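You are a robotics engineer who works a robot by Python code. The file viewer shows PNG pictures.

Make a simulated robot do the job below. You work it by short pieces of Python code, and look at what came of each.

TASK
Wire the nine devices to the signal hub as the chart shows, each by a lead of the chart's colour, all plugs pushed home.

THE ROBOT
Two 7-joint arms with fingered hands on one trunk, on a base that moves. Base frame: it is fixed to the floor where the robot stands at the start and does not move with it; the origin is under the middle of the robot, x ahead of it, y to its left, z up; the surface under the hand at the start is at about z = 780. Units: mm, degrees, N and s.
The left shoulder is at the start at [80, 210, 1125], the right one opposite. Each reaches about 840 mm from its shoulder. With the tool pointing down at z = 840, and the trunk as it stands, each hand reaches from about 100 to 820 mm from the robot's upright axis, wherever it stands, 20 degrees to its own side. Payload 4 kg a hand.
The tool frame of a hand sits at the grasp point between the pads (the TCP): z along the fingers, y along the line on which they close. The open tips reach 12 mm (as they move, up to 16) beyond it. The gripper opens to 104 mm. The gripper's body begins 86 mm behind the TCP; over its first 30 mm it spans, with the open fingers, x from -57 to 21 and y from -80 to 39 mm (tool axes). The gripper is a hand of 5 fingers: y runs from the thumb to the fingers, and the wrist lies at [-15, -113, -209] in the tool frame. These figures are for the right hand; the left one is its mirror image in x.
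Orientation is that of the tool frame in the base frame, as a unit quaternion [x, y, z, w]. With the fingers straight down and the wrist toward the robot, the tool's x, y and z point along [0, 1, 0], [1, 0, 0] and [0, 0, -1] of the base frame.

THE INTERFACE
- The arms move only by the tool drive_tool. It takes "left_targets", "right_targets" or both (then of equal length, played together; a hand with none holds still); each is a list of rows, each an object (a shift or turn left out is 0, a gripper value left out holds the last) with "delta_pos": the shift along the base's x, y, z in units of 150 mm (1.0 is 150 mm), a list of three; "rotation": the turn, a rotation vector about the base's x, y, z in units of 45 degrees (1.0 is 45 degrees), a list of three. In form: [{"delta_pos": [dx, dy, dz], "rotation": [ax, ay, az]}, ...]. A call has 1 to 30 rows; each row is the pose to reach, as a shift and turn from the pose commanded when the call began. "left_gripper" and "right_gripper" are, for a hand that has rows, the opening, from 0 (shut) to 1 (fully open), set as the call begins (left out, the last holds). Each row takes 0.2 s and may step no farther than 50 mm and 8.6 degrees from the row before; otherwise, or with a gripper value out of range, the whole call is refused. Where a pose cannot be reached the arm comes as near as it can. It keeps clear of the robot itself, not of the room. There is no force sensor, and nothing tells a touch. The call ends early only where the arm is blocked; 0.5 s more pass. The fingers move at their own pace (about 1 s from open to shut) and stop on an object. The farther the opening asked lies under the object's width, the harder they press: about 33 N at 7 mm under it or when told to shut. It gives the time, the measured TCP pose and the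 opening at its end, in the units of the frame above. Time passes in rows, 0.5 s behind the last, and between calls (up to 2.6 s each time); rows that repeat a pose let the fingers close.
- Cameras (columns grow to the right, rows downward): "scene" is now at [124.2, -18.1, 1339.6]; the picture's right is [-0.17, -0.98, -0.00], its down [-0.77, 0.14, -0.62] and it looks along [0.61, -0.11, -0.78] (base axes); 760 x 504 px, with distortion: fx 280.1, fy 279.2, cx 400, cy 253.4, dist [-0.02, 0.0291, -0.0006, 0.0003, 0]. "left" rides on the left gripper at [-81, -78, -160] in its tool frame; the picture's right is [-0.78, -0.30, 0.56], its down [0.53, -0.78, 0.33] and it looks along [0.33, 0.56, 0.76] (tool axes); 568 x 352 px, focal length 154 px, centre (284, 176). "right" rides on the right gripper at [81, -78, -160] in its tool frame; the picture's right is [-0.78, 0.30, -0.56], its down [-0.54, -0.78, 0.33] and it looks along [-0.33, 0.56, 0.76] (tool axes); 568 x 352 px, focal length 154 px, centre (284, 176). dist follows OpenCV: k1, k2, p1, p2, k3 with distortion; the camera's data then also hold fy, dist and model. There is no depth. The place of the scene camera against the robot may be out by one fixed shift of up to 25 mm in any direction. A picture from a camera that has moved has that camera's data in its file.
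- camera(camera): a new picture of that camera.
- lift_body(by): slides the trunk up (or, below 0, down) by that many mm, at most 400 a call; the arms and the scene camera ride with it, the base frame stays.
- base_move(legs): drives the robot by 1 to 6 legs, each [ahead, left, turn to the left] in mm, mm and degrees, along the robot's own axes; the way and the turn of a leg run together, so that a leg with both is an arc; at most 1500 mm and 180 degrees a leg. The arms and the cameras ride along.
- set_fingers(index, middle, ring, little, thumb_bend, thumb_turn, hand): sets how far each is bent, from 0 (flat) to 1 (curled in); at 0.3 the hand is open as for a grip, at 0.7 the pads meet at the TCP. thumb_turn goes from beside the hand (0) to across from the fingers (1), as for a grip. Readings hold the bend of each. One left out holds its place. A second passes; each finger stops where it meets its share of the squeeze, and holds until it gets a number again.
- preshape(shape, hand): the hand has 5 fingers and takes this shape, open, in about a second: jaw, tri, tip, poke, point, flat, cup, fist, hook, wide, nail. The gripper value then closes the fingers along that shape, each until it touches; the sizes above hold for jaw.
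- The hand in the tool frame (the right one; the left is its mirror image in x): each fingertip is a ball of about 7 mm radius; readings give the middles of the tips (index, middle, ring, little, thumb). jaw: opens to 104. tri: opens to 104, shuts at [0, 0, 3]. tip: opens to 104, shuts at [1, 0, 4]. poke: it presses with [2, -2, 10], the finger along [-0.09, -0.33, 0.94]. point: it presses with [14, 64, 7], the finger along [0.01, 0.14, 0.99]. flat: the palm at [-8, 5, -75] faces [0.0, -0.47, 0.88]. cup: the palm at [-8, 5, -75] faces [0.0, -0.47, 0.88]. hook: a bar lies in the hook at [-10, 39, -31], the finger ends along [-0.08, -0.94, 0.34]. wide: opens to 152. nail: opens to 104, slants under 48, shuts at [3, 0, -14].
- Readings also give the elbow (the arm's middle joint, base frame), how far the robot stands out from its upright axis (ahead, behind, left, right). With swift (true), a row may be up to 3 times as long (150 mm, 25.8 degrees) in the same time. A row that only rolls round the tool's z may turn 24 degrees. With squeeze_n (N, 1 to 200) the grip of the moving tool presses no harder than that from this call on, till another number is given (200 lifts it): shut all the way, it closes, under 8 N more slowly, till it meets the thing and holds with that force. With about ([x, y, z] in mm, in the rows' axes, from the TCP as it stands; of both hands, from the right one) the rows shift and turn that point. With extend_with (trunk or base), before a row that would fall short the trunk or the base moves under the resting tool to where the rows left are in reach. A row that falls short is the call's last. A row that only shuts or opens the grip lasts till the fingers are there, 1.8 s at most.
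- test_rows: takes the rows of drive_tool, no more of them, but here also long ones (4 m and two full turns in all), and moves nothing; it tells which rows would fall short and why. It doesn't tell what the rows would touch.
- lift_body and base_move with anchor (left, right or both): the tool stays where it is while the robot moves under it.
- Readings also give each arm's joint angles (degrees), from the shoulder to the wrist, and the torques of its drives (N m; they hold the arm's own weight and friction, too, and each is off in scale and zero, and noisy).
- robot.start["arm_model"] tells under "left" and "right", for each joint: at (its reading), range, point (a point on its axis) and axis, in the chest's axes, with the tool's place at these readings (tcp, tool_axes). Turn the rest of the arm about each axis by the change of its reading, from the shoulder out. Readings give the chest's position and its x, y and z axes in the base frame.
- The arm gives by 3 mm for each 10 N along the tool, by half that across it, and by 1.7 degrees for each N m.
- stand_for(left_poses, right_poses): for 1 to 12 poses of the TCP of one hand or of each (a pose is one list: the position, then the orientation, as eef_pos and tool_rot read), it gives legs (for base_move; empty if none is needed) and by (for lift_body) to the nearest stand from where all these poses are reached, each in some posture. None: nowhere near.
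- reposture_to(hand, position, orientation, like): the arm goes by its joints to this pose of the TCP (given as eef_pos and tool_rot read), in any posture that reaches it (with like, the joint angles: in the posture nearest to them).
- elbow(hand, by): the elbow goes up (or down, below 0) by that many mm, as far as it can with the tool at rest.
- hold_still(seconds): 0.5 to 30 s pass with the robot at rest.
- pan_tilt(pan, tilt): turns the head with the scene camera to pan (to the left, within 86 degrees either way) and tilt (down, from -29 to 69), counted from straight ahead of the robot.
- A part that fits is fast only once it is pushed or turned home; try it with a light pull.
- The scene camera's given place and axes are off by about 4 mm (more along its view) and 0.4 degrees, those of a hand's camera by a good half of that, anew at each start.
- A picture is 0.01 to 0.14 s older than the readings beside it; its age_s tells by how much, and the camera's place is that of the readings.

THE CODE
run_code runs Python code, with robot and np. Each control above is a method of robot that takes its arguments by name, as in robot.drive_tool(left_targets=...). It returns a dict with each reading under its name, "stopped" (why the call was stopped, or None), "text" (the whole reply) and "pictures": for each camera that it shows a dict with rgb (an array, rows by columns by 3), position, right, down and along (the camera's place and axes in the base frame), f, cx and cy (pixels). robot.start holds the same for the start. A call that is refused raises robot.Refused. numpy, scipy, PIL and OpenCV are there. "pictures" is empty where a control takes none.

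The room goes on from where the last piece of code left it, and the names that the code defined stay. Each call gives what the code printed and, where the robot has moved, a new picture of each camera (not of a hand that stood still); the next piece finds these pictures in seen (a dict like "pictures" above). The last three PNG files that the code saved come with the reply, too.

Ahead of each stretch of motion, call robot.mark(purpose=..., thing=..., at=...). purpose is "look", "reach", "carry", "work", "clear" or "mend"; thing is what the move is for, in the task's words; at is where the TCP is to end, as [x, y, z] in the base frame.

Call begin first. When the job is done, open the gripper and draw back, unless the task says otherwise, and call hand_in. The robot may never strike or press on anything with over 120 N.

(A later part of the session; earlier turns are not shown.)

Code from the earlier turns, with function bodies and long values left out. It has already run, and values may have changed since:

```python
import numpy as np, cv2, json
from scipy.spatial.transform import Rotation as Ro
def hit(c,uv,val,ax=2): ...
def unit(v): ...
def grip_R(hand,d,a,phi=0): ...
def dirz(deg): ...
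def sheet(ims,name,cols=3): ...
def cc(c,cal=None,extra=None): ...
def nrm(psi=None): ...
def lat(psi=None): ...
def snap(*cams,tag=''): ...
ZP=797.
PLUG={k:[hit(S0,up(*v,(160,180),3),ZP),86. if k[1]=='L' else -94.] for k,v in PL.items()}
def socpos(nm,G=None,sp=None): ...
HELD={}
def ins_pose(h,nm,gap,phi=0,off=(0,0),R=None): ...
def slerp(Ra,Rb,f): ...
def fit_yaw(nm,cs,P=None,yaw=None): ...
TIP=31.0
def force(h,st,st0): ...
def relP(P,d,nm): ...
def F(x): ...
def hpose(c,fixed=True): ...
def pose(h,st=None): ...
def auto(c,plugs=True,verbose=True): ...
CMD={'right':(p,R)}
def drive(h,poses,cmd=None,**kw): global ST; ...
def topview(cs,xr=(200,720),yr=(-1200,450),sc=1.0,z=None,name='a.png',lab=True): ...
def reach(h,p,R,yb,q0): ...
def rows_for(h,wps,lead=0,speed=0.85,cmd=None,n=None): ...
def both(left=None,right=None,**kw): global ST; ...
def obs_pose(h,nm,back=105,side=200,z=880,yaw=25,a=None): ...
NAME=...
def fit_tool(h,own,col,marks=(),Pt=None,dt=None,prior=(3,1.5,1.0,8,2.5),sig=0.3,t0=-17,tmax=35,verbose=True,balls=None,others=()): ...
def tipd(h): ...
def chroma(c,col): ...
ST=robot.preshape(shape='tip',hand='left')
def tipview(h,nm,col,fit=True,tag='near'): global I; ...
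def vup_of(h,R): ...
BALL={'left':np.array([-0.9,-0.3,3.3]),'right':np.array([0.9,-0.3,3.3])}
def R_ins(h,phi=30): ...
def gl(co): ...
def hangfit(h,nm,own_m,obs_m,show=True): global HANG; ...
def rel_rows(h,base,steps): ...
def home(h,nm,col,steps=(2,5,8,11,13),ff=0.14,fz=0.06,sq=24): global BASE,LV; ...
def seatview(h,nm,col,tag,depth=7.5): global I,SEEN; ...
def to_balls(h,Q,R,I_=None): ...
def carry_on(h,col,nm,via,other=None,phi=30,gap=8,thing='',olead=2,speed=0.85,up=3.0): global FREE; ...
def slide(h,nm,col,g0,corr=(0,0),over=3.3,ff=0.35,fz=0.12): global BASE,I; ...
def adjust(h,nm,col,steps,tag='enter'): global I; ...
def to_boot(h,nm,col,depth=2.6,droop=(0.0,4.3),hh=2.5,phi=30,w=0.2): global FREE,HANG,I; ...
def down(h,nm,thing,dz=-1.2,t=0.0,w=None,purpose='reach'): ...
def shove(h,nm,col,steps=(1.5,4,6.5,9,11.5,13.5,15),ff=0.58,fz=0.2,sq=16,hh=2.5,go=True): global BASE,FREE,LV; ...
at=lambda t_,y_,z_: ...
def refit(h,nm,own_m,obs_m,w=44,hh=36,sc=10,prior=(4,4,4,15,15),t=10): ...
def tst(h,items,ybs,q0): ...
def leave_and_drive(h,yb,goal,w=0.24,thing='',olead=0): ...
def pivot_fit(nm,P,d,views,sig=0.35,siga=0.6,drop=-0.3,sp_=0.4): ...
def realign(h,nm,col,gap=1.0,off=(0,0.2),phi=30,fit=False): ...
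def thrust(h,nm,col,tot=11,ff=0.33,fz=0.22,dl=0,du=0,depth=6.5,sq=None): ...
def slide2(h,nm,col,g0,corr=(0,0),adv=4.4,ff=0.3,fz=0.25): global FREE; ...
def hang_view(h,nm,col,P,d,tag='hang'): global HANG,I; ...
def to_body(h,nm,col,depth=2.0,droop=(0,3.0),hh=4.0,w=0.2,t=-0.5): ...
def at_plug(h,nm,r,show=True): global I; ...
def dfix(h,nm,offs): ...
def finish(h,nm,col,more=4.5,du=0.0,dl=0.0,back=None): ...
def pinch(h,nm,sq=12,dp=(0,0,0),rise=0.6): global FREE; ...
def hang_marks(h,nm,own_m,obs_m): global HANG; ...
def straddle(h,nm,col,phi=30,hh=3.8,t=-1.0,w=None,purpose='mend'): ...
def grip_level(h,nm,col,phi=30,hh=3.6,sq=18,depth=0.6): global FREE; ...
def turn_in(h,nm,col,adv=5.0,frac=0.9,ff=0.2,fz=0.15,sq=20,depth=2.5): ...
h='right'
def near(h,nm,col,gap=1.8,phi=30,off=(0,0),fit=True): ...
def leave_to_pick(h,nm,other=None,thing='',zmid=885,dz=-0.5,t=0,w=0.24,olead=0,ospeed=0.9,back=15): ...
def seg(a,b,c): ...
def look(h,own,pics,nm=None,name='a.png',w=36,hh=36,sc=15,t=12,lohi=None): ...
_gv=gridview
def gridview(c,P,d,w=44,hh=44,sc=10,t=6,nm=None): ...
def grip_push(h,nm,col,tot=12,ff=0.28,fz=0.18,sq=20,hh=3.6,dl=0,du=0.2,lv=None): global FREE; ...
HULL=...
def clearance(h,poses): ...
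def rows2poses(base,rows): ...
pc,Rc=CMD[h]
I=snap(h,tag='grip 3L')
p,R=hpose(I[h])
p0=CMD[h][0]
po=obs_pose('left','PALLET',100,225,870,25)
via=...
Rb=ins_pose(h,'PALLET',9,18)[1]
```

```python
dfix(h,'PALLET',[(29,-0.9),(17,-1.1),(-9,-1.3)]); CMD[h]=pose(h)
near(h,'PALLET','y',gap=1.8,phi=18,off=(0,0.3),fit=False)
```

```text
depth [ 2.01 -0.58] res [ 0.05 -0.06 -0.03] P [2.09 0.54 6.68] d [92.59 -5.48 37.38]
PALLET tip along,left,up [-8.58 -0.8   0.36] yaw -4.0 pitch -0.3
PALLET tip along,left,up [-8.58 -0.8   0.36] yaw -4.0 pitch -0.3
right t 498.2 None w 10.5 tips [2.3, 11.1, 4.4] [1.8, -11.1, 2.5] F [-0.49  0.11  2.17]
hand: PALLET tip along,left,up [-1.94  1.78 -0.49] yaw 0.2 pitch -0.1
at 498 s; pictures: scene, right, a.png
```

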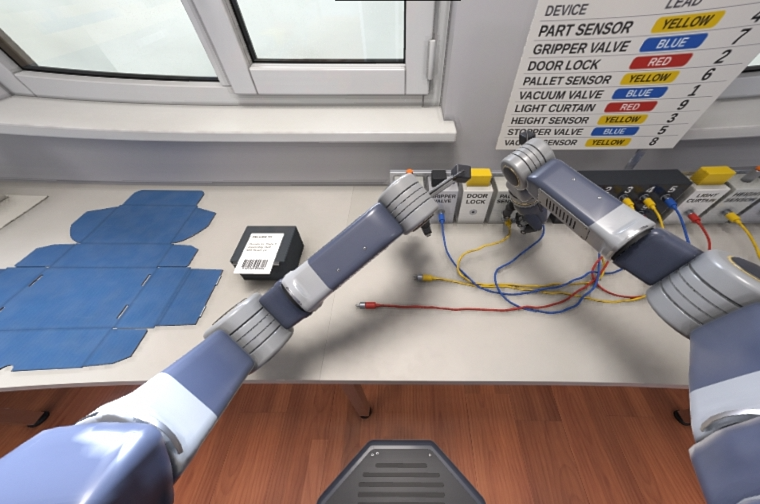

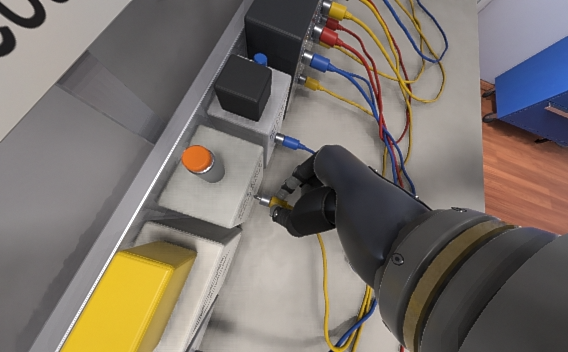

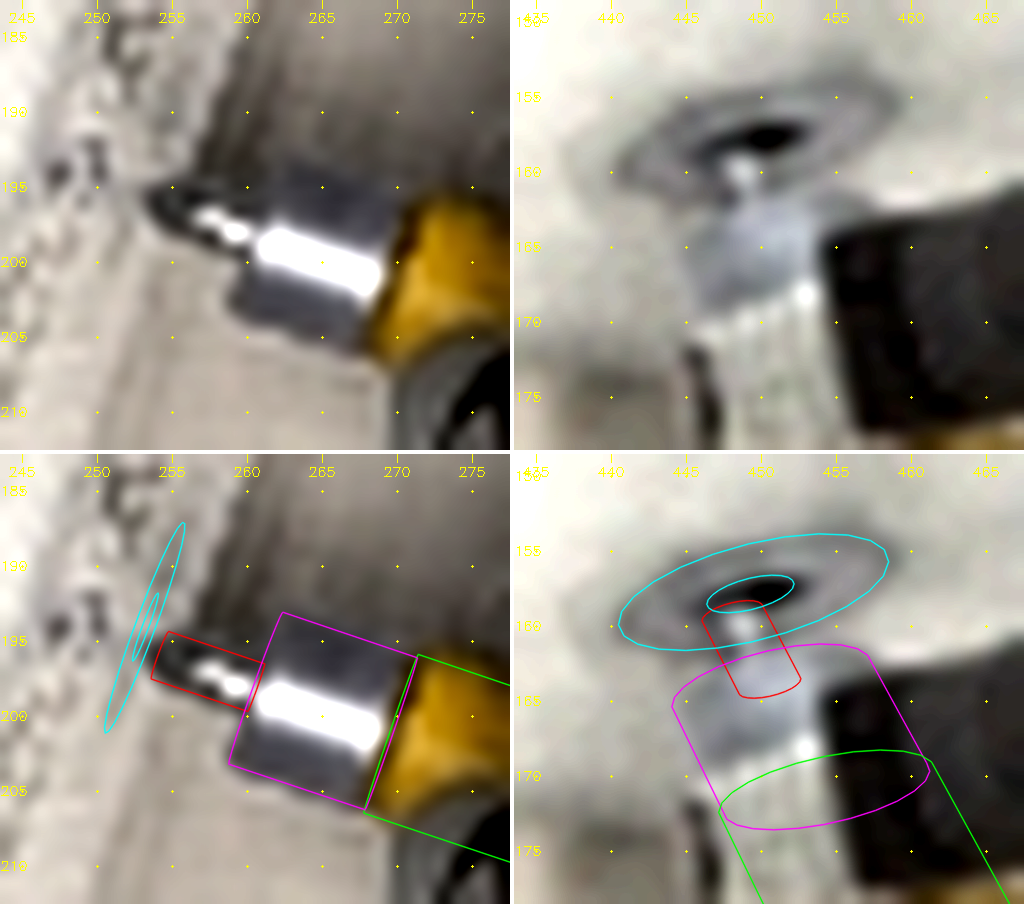

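```python
drive(h,rel_rows(h,CMD[h],[(0.7,-1.7,0.4)]),cmd=CMD[h]); tipview(h,'PALLET','y',fit=False)
```

```text
right t 498.8 None w 10.5 tips [2.3, 11.1, 4.4] [1.8, -11.1, 2.5] F [ 0.89 -0.36 -0.31]
hand: PALLET tip along,left,up [-1.51 -0.62  0.36] yaw 0.2 pitch 0.0
at 499 s; pictures: scene, a.png
```

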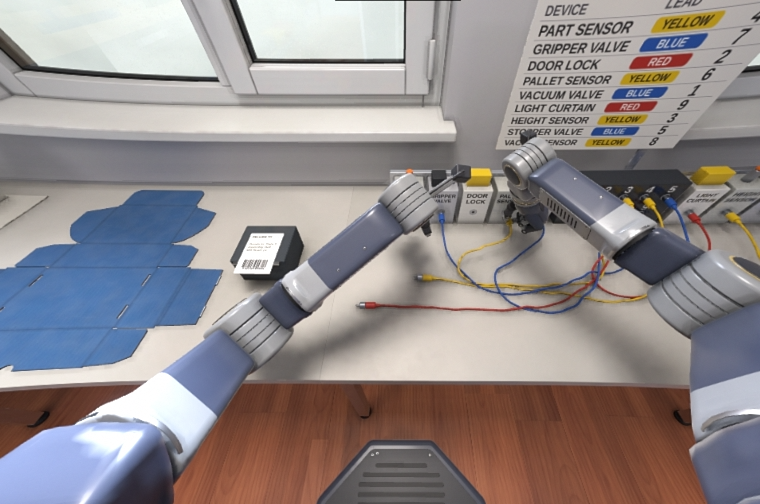

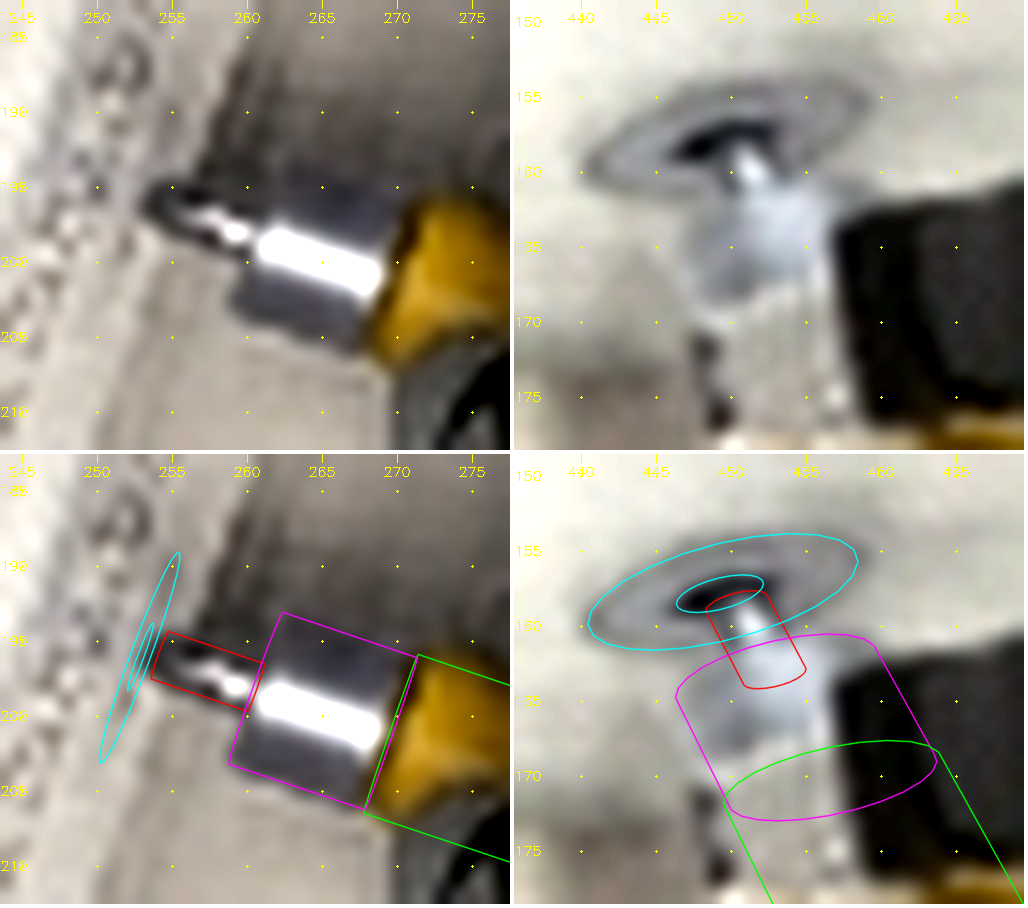

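```python
slide2(h,'PALLET','y',1.4,corr=(0.4,-0.4),adv=4.6,ff=0.35,fz=0.0)
```

```text
right t 500.1 None w 11.2 tips [0.8, 11.9, 4.0] [0.7, -10.4, 1.7] F [2.47 1.82 1.45]
hand: PALLET tip along,left,up [ 2.33 -0.69 -0.08] yaw 0.1 pitch -0.1
dx [-1.3   0.   -0.01 -2.32  0.01] P [0.88 0.61 6.19] d [92.3  -9.52 37.28] tip [29.5  -2.34 17.74] score 13.0
plug: PALLET tip along,left,up [1.01 0.51 0.31] yaw 2.3 pitch 0.6
tipd 22.3
at 500 s; pictures: scene, right, a.png
```

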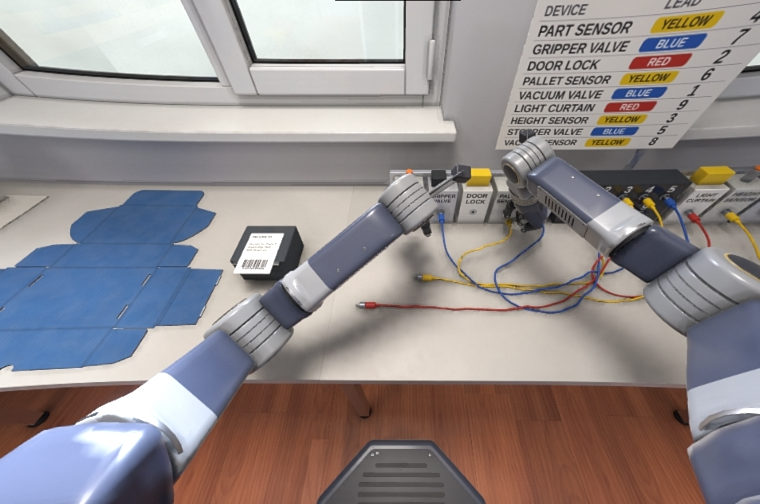

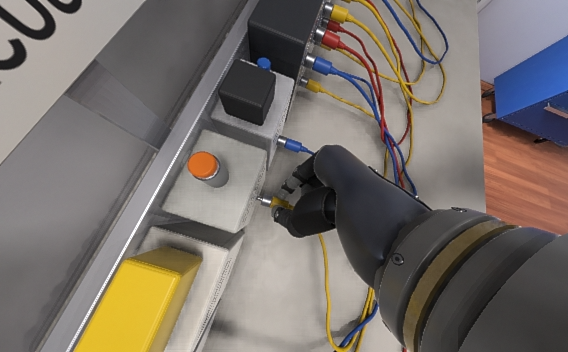

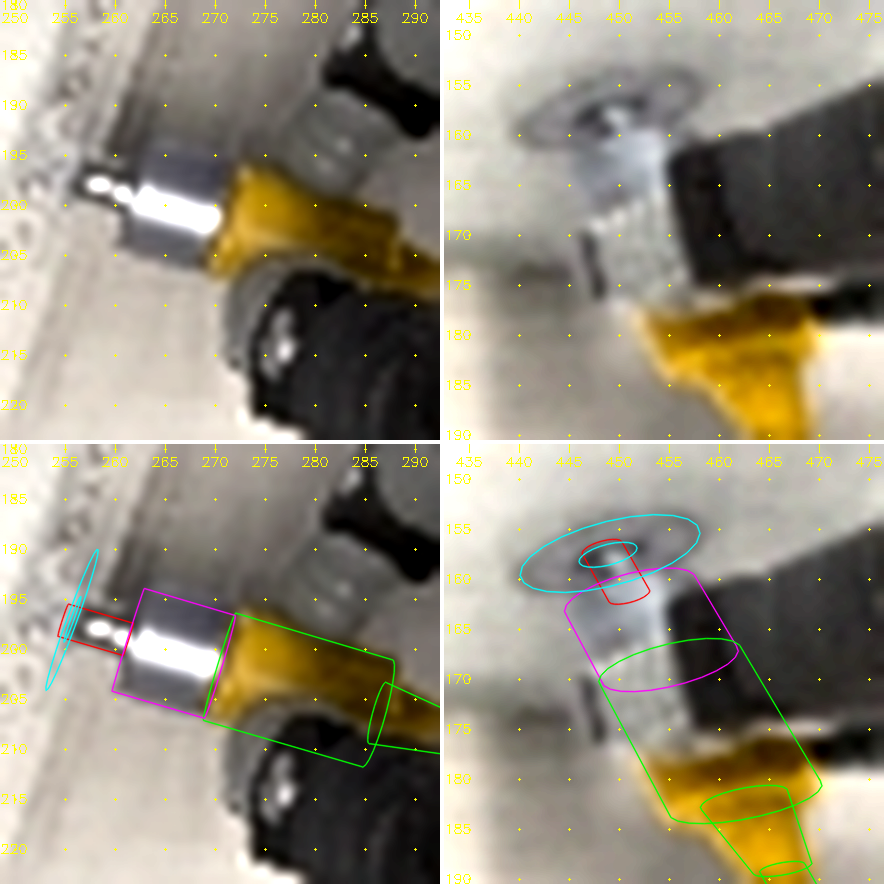

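```python
adjust(h,'PALLET','y',[(0.8,0.8,0.1),(1.8,1.5,0.2)]); print(tipd(h))
```

```text
right t 500.8 None w 11.1 tips [0.8, 11.9, 4.0] [0.7, -10.4, 1.7] F [ 5.33  1.65 -0.93]
hand: PALLET tip along,left,up [3.44 0.63 0.66] yaw 0.1 pitch -0.1
dx [-1.32  0.15 -0.01 -0.82 -0.03] P [0.87 0.75 6.18] d [92.53 -6.91 37.29] tip [29.56 -1.39 17.74] score 12.4
plug: PALLET tip along,left,up [2.12 0.9  0.78] yaw 0.8 pitch 0.2
22.3
at 501 s; pictures: scene, a.png
```

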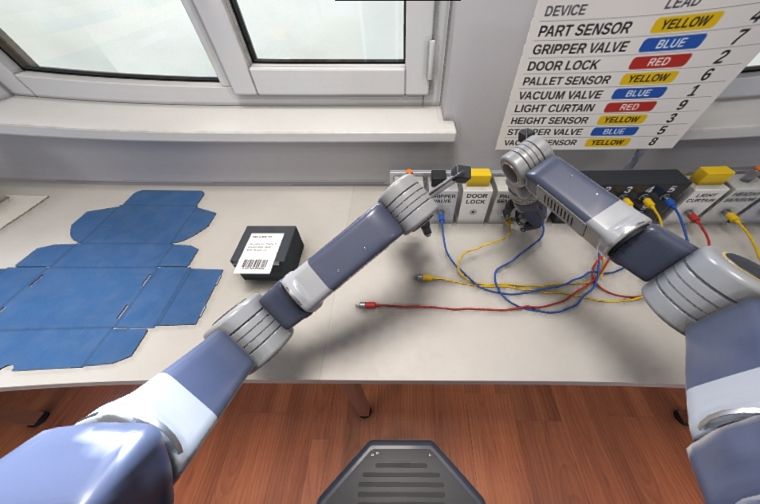

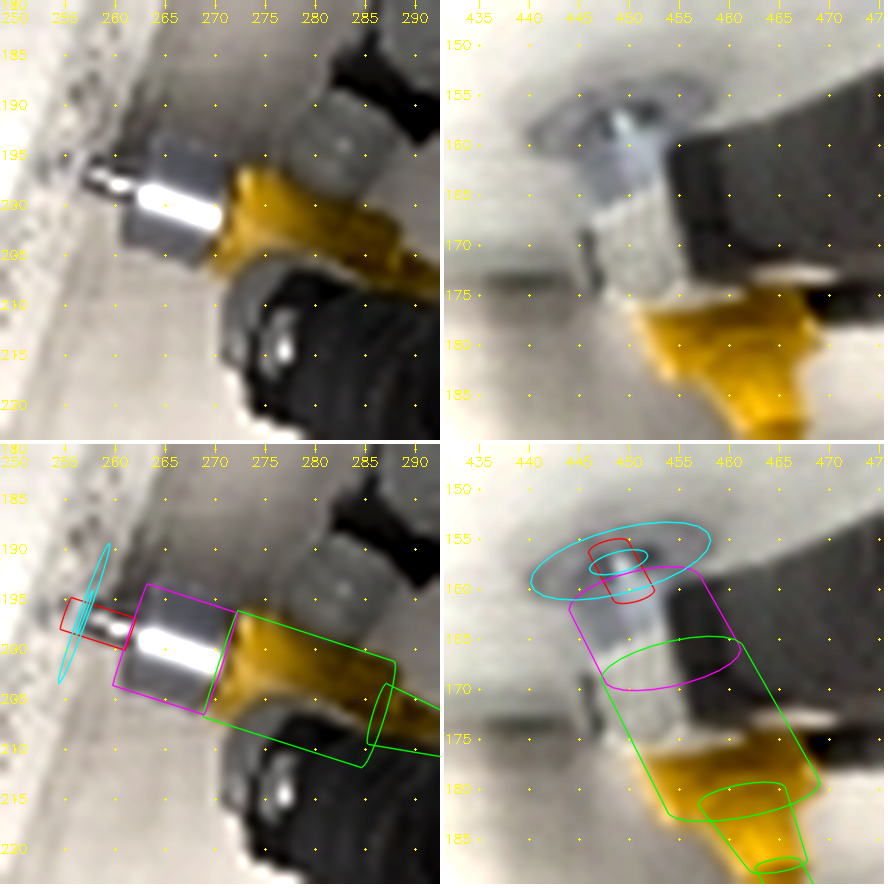

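```python
to_body(h,'PALLET','y',depth=2.1,droop=(1.2,3.6),w=0.25)
```

```text
right t 503.3 None w 25.6 tips [0.0, 20.3, 3.7] [-0.6, -20.6, 2.7] F [-0.89  0.34  1.43]
PALLET tip along,left,up [1.41 1.11 0.55] body [-28.81   7.13  -2.86] yaw -11.2 pitch 6.3
plug centre from the balls: along 0.9, pinch axis -5.5, depth h 3.0
at 503 s; pictures: scene, right, a.png
```

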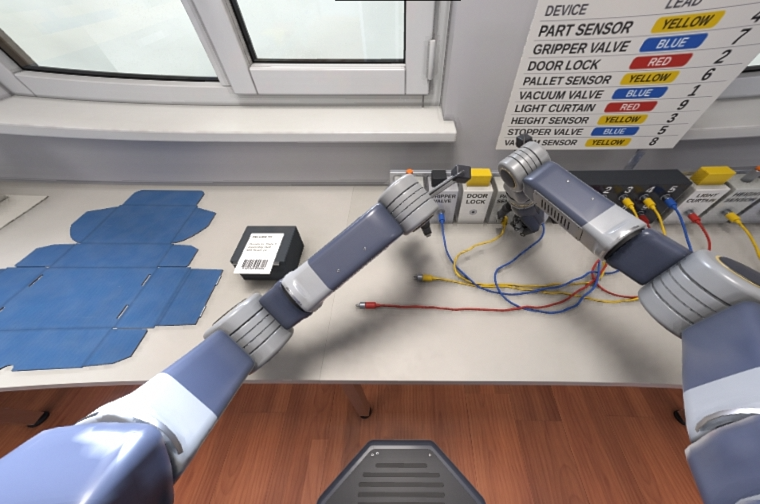

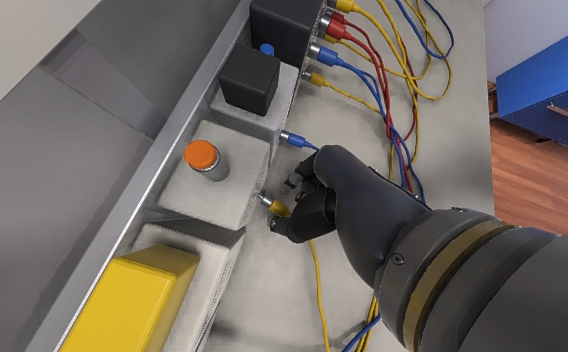

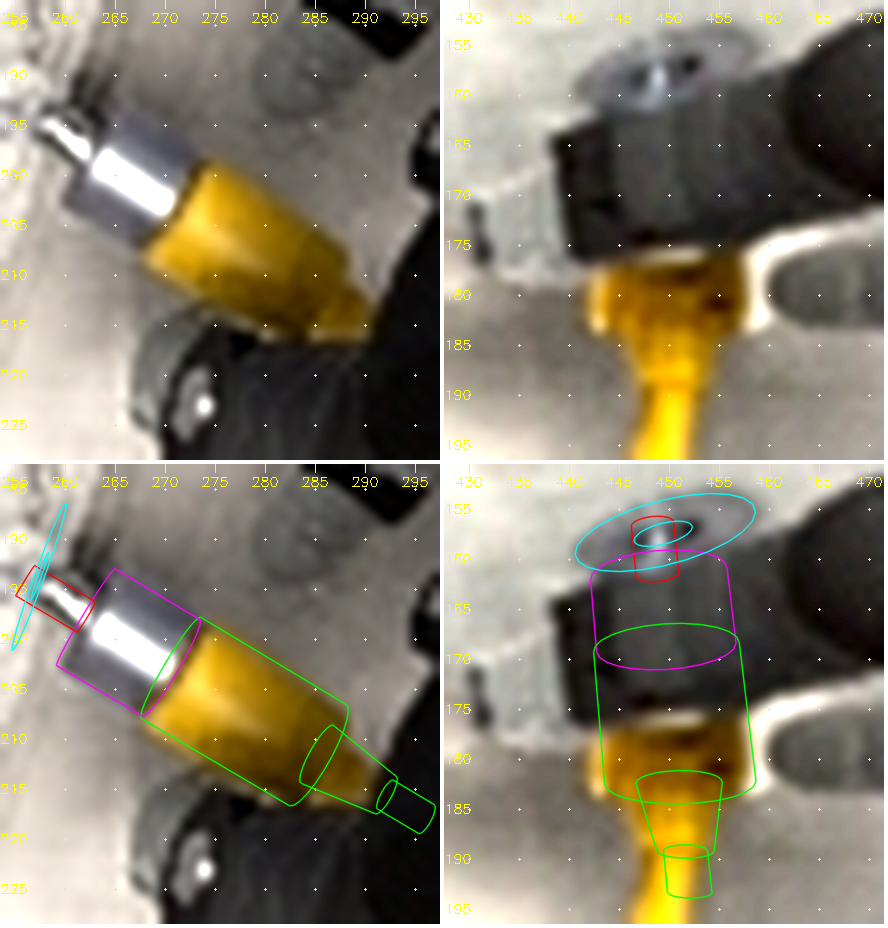

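```python
FREE=ST; pc,Rc=CMD[h]; p1=pc-vup_of(h,Rc)*1.3+nrm()*0.6
robot.mark(purpose='work',thing='plug home in '+NAME['PALLET'],at=(pc+nrm()*7).round(1).tolist())
drive(h,[(p1,Rc)]*3+[(p1+nrm()*0.8,Rc)],cmd=CMD[h],right_gripper=0.0,squeeze_n=20); print(tipd(h))
d0=unit(nrm()*29+lat()*-1.5+[0,0,4.5]); hang_view(h,'PALLET','y',socpos('PALLET')+d0*(1.5-TIP),d0,tag='gripped')
```

```text
right t 504.6 None w 0.0 tips [0.2, 7.1, 4.8] [-0.3, -9.8, 3.0] F [ 0.15  0.07 -0.37]
16.9
PALLET tip along,left,up [ 2.51 -1.79 -0.27] body [-28.02   0.66  -5.11] yaw -4.5 pitch 9.0
plug centre from the balls: along 1.5, pinch axis 0.7, depth h 3.4
at 505 s; pictures: scene, right, a.png
```

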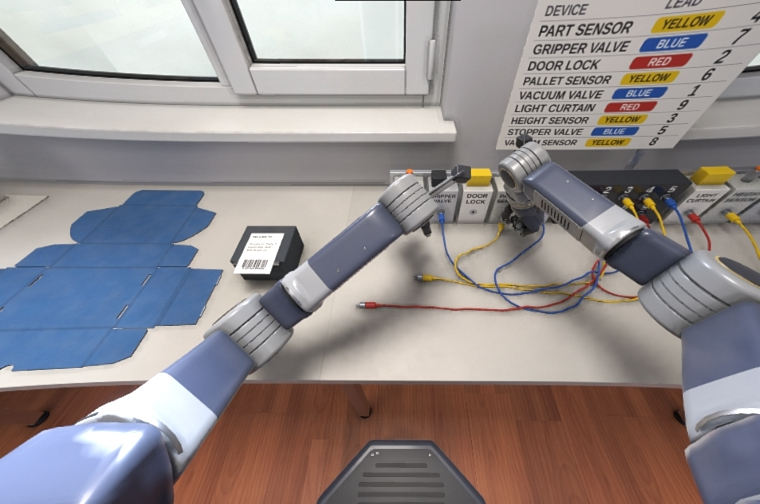

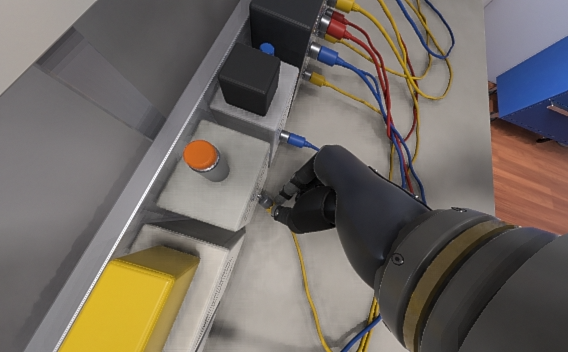

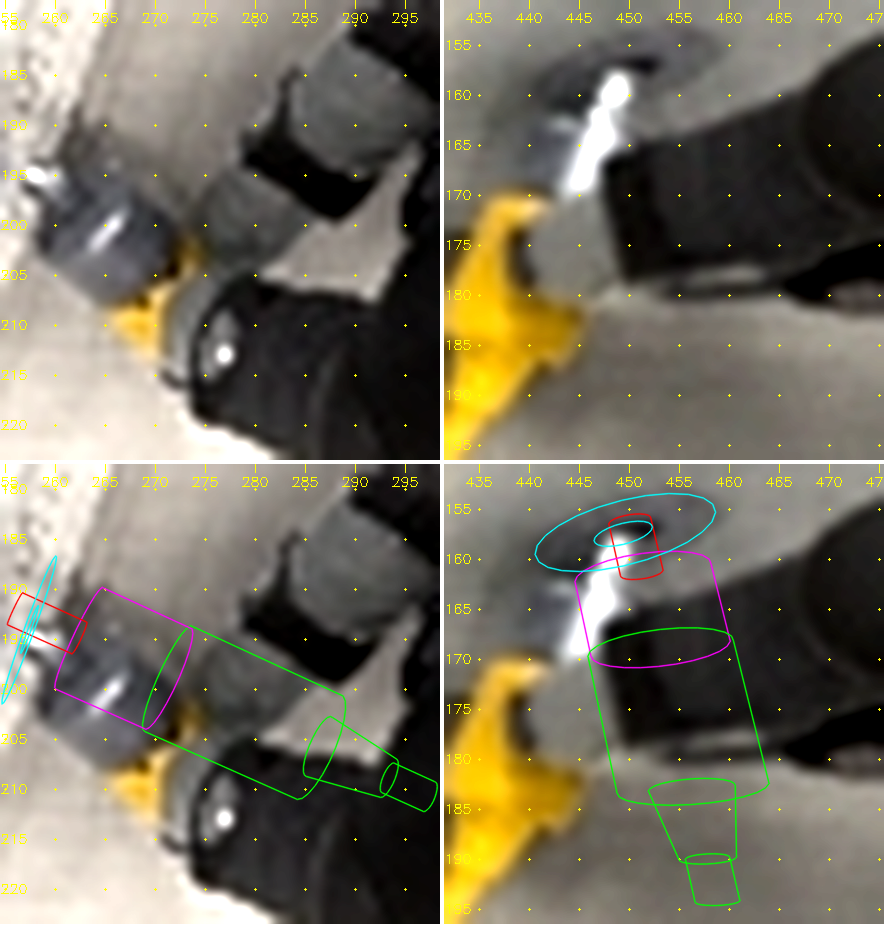

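```python
I=snap('left','right','scene',tag='slipped PALLET')
for c in I.values(): auto(c,verbose=False)
sp=socpos('PALLET'); d0=unit(nrm()*24+lat()*-8+[0,0,16]); P0=sp-d0*30.5
sheet([_gv(I[c],P0,d0,nm='PALLET',sc=8,hh=64,w=56,t=0)[i] for i in(0,1) for c in('right','left','scene')],'a.png',3)
```

```text
at 505 s; pictures: a.png
```

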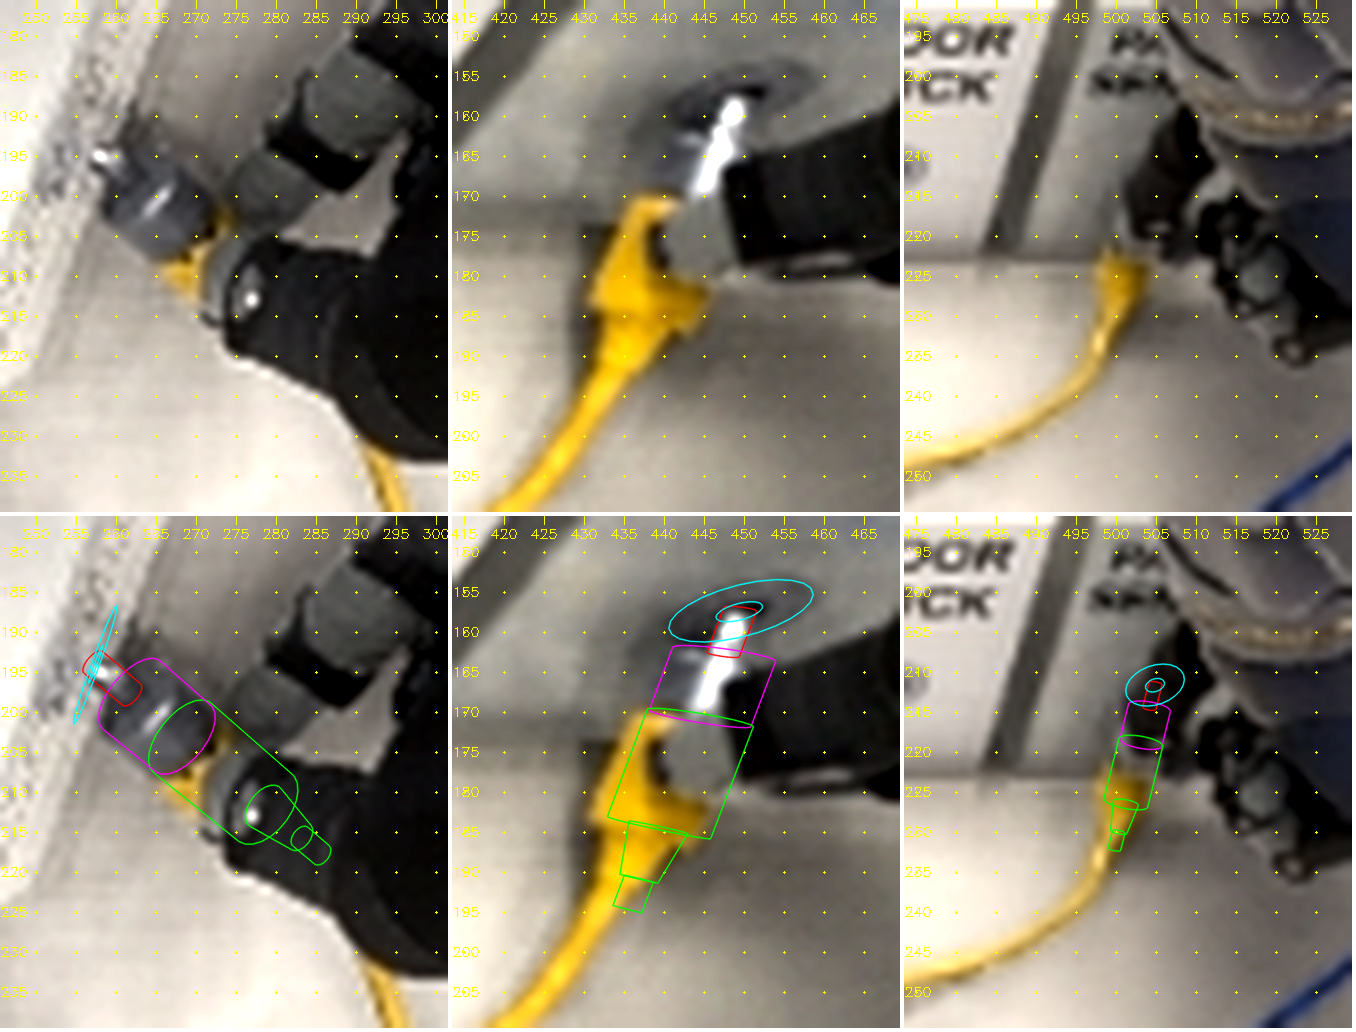

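```python
V=[(I['right'],[(29,(258.3,195.2)),(17,(264.6,201.3)),(10.5,(267.6,204),1)]),(I['left'],[(29,(448.5,159.5)),(17,(445.2,166.3)),(10.5,(443,171.3),1),(-10.5,(437.3,185.3),1),(-20,(434.3,191.3))]),(I['scene'],[(-5,(500.4,226)),(-15,(499,230.5))])]
HANG=pivot_fit('PALLET',P0,d0,V,sp_=0.7); relP(*HANG,'PALLET'); P,d=HANG
sheet([_gv(I[c],P,d,nm='PALLET',sc=8,hh=64,w=56,t=0)[1] for c in('right','left','scene')],'a.png',3)
p,R=hpose(I[h])
for i in(0,4):
    b=p+R@np.array(ST[h+'_fingertips'][i]); v=b-P; print('ball',i,'t',round(v@d,1),'dist',round(np.linalg.norm(v-d*(v@d)),1),((b-sp)@nrm()).round(1),((b-sp)@lat()).round(1),(b-sp)[2].round(1))
for a_ in(23,10,0):
  for phi in(0,10,18):
    Rg=grip_R(h,d,a_,phi); v=unit(np.cross(Rg[:,1],d)); v*=np.sign(v[2]); pg=P-v*3.8-Rg@BALL[h]
    low=min((pg+Rg@x)[2] for x in np.r_[HULL,[[-58,20,-15],[-58,35,-45],[-15,-113,-209]]])
    print(a_,phi,'lowest',round(low-782),'wrist',(pg+Rg@[-15,-113,-209]).round(0),'turn',round(np.degrees(Ro.from_matrix(Rg@R.T).magnitude())),'ik',np.round(reach(h,pg,Rg,-46,ST['right_joint angles'])[1],1),clearance(h,[(pg,Rg)]))
```

```text
res [-0.07 -0.23 -0.16  0.36  0.27 -0.03 -0.05 -0.1   0.33 -0.38 -0.02 -0.07 -0.12] x [-0.27 -2.64 -0.58  0.23 -0.01]
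PALLET tip along,left,up [-0.14  0.3  -0.45] body [-24.68   9.99 -16.74] yaw -18.2 pitch 31.7
ball 0 t 2.7 dist 15.6 -30.1 -4.1 -11.9
ball 4 t 1.1 dist 12.8 -30.3 11.6 -5.3
23 0 lowest -13 wrist [ 535. -174.  916.] turn 45 ik 0.0 [5]
23 10 lowest -16 wrist [ 512. -201.  930.] turn 40 ik 0.0 [7]
23 18 lowest -18 wrist [ 496. -225.  938.] turn 39 ik 0.0 [9]
10 0 lowest -1 wrist [ 561. -186.  954.] turn 35 ik 0.0 [5]
10 10 lowest -4 wrist [ 538. -216.  968.] turn 29 ik 0.0 [7]
10 18 lowest -7 wrist [ 520. -242.  975.] turn 26 ik 0.0 [9]
0 0 lowest 9 wrist [ 587. -198.  979.] turn 29 ik 0.0 [5]
0 10 lowest 6 wrist [ 563. -229.  993.] turn 21 ik 0.0 [7]
0 18 lowest 3 wrist [ 545. -256. 1000.] turn 17 ik 0.0 [9]
at 505 s; pictures: a.png
```

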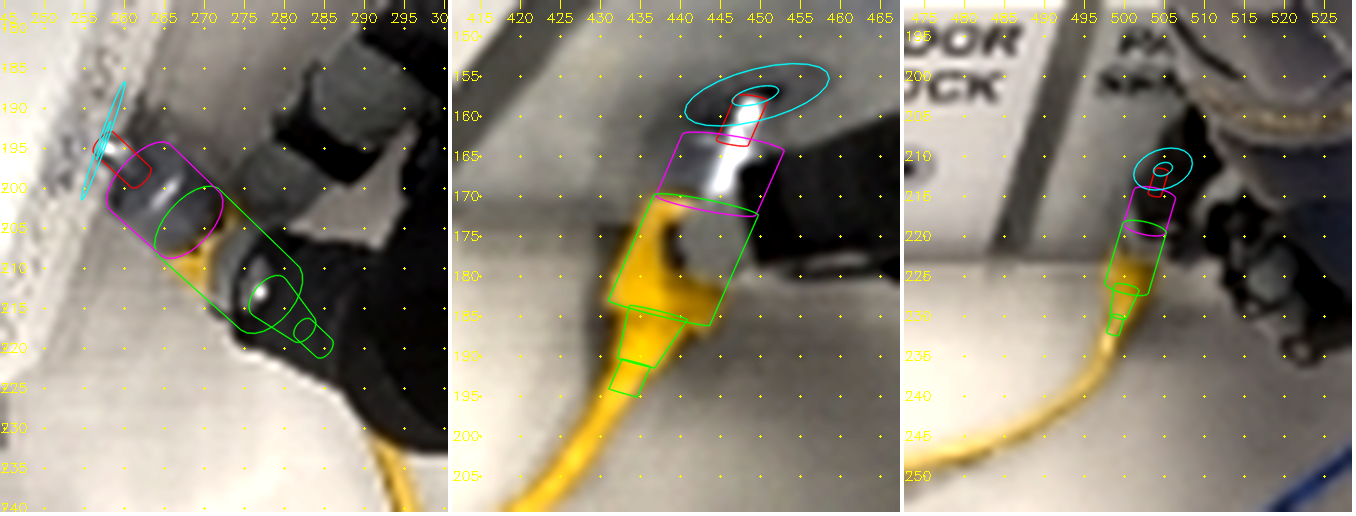

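```python
Rg=grip_R(h,d,11,20); v=unit(np.cross(Rg[:,1],d)); v*=np.sign(v[2]); pg=P+d*(-0.5)-v*3.6-Rg@BALL[h]
p,R=hpose(I[h]); pc,Rc=CMD[h]; pt,Rt=pc+(pg-p),Rg@R.T@Rc
rows=rows_for(h,[(pc+(pt-pc)*[.45,.6,0]+[0,0,2.5],slerp(Rc,Rt,.45)),(pt+v*5,slerp(Rc,Rt,.95)),(pt,Rt)],lead=1,cmd=CMD[h],speed=0.6)
pl,Rl=pose('left'); lrows=rows_for('left',[(pl+[-8,45,8],Rl)],speed=0.4)
n=max(len(rows),len(lrows)); t=robot.test_rows(right_targets=rows+[rows[-1]]*(n-len(rows)),left_targets=lrows+[lrows[-1]]*(n-len(lrows)))['text']; print(n,t[:60])
if t.startswith('every row'):
    robot.mark(purpose='mend',thing='yellow plug hanging at the PALLET SENSOR',at=pg.round(1).tolist())
    both(right=rows,left=lrows,right_gripper=0.29); CMD[h]=(pt,Rt); HANG0=HANG; hang_view(h,'PALLET','y',P,d,tag='straddle')
```

```text
10 every row is in reach
left fingertips at the last pose, as n
rows 10 t 507.0 None left [579.6, -91.7, 880.4] w 25.9 q [  7.  50. -52.  88.  10. -87.  80.] el [306. 188. 923.] right [651.9, -355.1, 807.9] w 28.0 q [ 30.  61. -80.  68.  16. -84. 161.] el [ 270. -423.  976.]
PALLET tip along,left,up [-3.51 -2.87 -2.37] body [-26.    11.53 -18.1 ] yaw -27.7 pitch 30.5
plug centre from the balls: along -5.3, pinch axis -0.5, depth h 4.8
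at 507 s; pictures: scene, right, left, a.png
```

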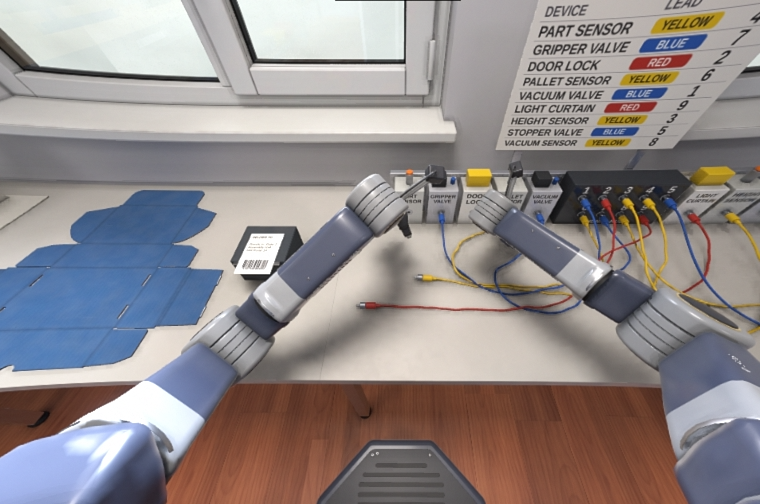

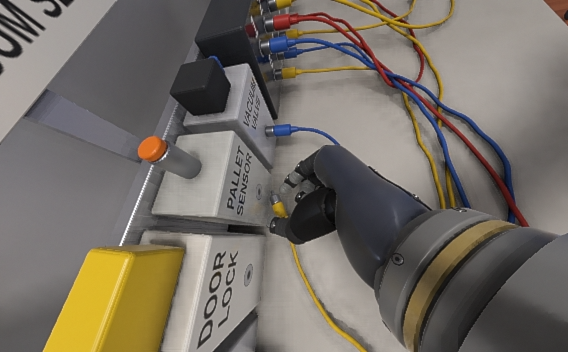

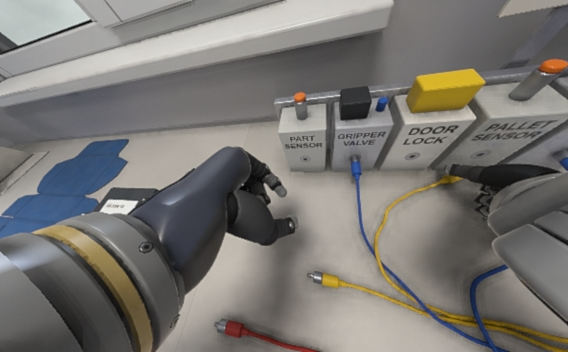

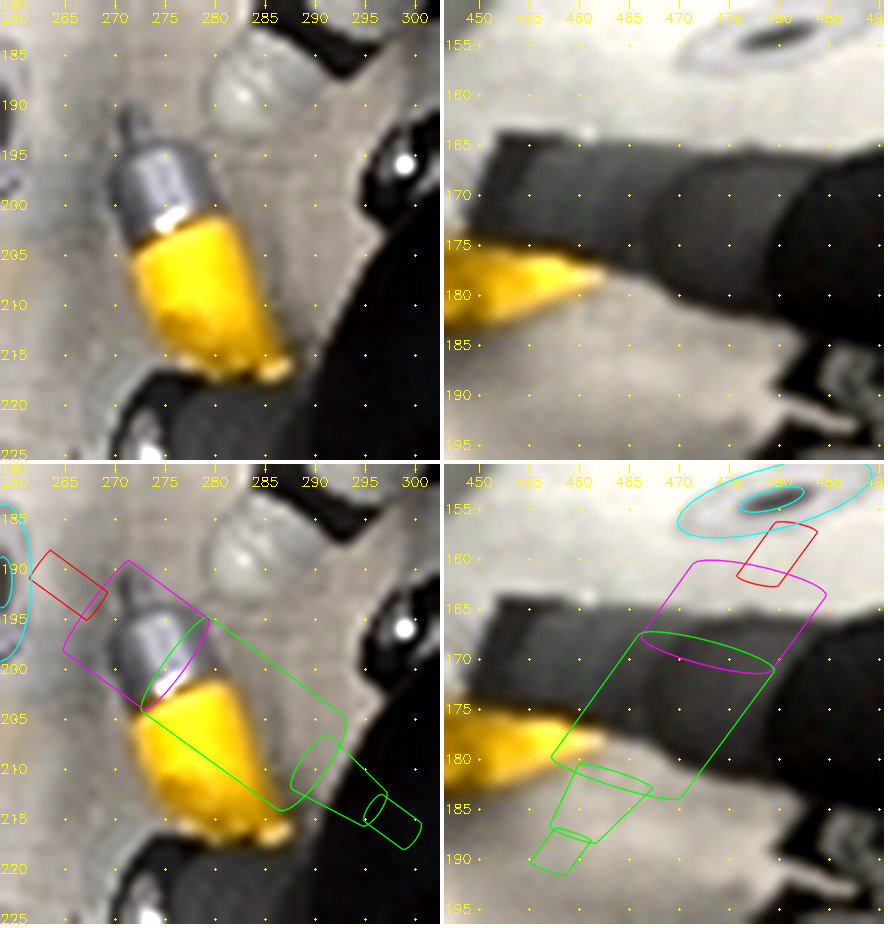

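```python
k=cc(I['right']); a=hit(k,(271.3,191),ZP); b=hit(k,(276.3,202.6),ZP); c_=hit(k,(280,213.5),ZP); print(a,b,c_)
dd=unit(a-c_); yw=np.degrees(np.arctan2(dd[1],dd[0])); Pq=b-dd*10.5; print(Pq,yw)
PLUG['3L']=[Pq,yw]
for _ in range(2): Pq,yw,q=fit_yaw('3L',[I['right']],Pq,yw)
print(Pq,yw,q, 'from socket',(Pq-sp)@nrm(),(Pq-sp)@lat())
sheet([_gv(I[c],Pq,dirz(yw),sc=8,hh=56,w=64,t=0)[1] for c in('right','left')],'a.png',2)
topview([I['right'],I['left']],xr=(430,720),yr=(-620,-100),sc=2.0,name='b.png')
```

```text
[ 669.61 -374.91  789.29] [ 661.92 -358.    789.29] [ 656.54 -343.2   789.29]
[ 657.92 -348.29  789.29] -67.60635372013887
[ 658.14 -349.65  789.29] -53.89607961527968 0.239730989496524 from socket -16.177214160257652 14.058002922973353
at 507 s; pictures: a.png, b.png
```

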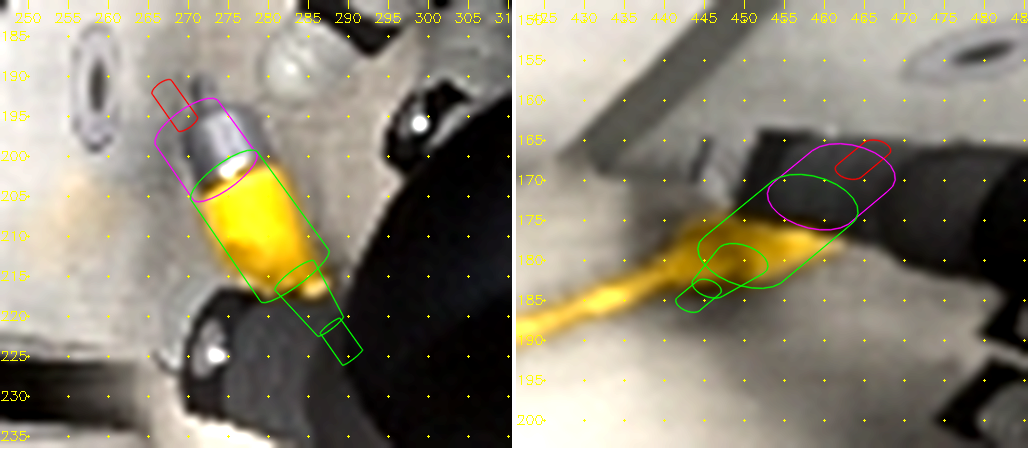

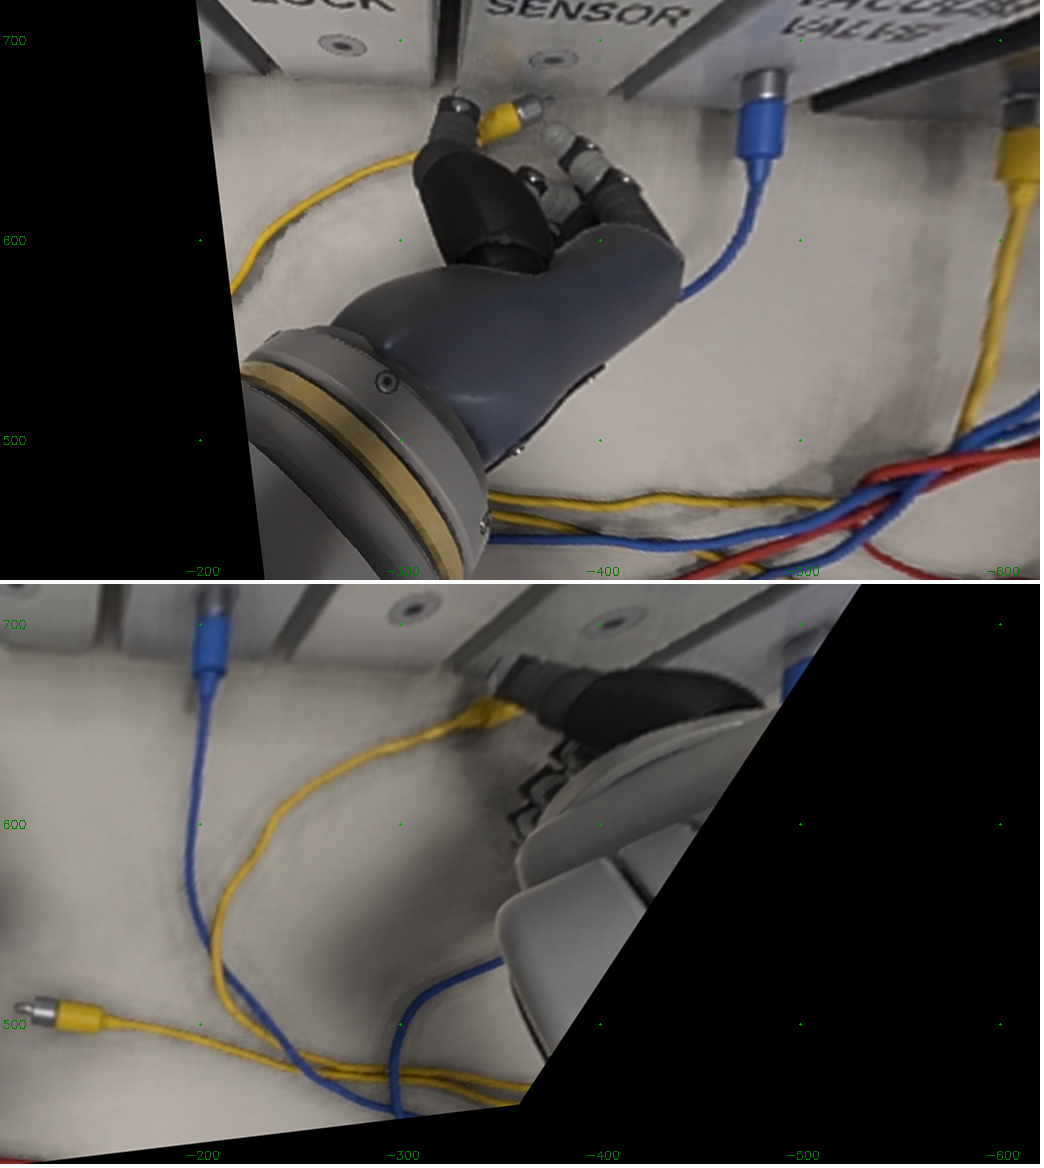

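```python
Rk=grip_R(h,dirz(-8),8,22); tipo=Rk@np.array([0.8,7.0,4.3]); at_=lambda x,y,z:(np.array([x,y,z])-tipo,Rk)
CMD[h]=pose(h); pc,Rc=CMD[h]
wps=[(pc+[-8,0,20],slerp(Rc,Rk,.2)),(np.array([632,-305,842.]),slerp(Rc,Rk,.8)),at_(629,-252,818),at_(628,-251,797),at_(627,-252,789.4)]
rows=rows_for(h,wps,cmd=CMD[h],speed=0.7); print(len(rows),clearance(h,rows2poses(CMD[h],rows)))
t=robot.test_rows(right_targets=rows)['text']; print(t)
if t.startswith('every row'):
    robot.mark(purpose='mend',thing='yellow lead for the PALLET SENSOR',at=wps[-1][0].round(1).tolist())
    FREE=ST; r=both(right=rows,right_gripper=0.0,squeeze_n=8); CMD[h]=wps[-1]
    I=snap('right','left',tag='rake')
    for c in I.values(): auto(c,verbose=False)
    p,R=hpose(I[h]); print([(p+R@np.array(r['right_fingertips'][i])).round(1) for i in(0,4)],force(h,r,FREE)[0])
```

```text
13 [9, 12, 17, 21, 24, 28, 32, 37, 38, 39, 33, 40, 41]
every row is in reach
right fingertips at the last pose, as now bent (base frame): [[624.0, -267.0, 785.0], [609.0, -259.0, 840.0], [592.0, -256.0, 848.0], [581.0, -256.0, 852.0], [630.0, -226.0, 803.0]]
rows 13 t 509.8 None right [625.6, -248.5, 797.7] w 0.4 q [ 14.  70. -69.  48.  45. -95. 128.] el [ 322. -364. 1014.]
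[array([ 626.1, -250.3,  792.3]), array([ 625. , -240.9,  796.2])] [-1.98  0.94  1.76]
at 510 s; pictures: scene, right
```

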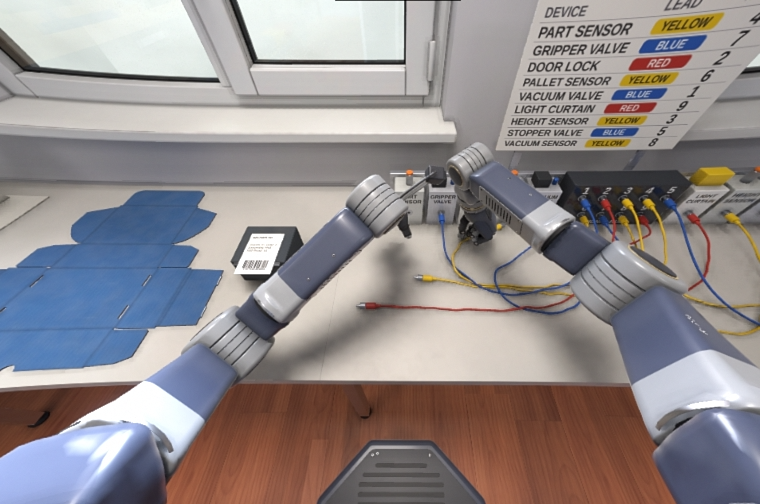

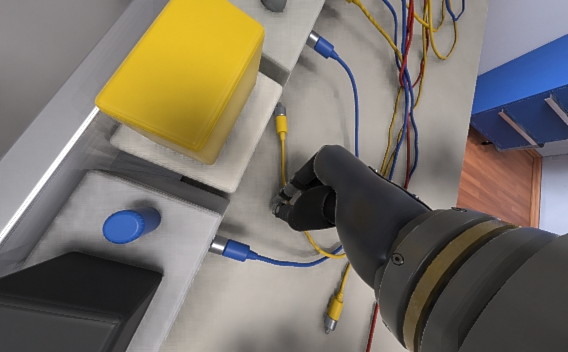

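```python
print(r['right_fingertips']); pc,Rc=CMD[h]; pb=pc+[0,0,-2.9]
wps=[(pb,Rc),(pb+[-16,-10,0],Rc),(pb+[-42,-30,0],Rc),(pb+[-80,-62,0],Rc),(pb+[-112,-86,0],Rc)]
rows=[{'delta_pos':[0,0,-2.9/150],'rotation':[0,0,0]}]+[{'delta_pos':(np.array(q['delta_pos'])+[0,0,-2.9/150]).tolist(),'rotation':[0,0,0]} for q in rows_for(h,wps[1:],cmd=(pb,Rc),speed=0.4)]
robot.mark(purpose='mend',thing='yellow lead for the PALLET SENSOR',at=wps[-1][0].round(1).tolist())
r=both(right=rows); CMD[h]=wps[-1]
I=snap('right','left','scene',tag='raked')
for c in I.values(): auto(c,verbose=False)
p,R=hpose(I[h]); print([(p+R@np.array(r['right_fingertips'][i])).round(1) for i in(0,4)],force(h,r,FREE)[0])
topview([I['right'],I['left']],xr=(400,720),yr=(-620,-100),sc=1.8,name='b.png')
```

```text
[[2.2, 3.9, 3.2], [-8.7, -1.6, -58.6], [-25.4, -5.2, -65.4], [-37.1, -5.7, -69.7], [-0.2, -6.1, 2.6]]
rows 17 t 513.4 None right [513.8, -335.3, 793.9] w 0.4 q [  43.   61.  -76.   83.   42. -103.  130.] el [ 229. -462.  970.]
[array([ 514.1, -335.5,  790.2]), array([ 513. , -326.1,  794.1])] [-2.52  1.61 -0.19]
at 514 s; pictures: scene, right, b.png
```

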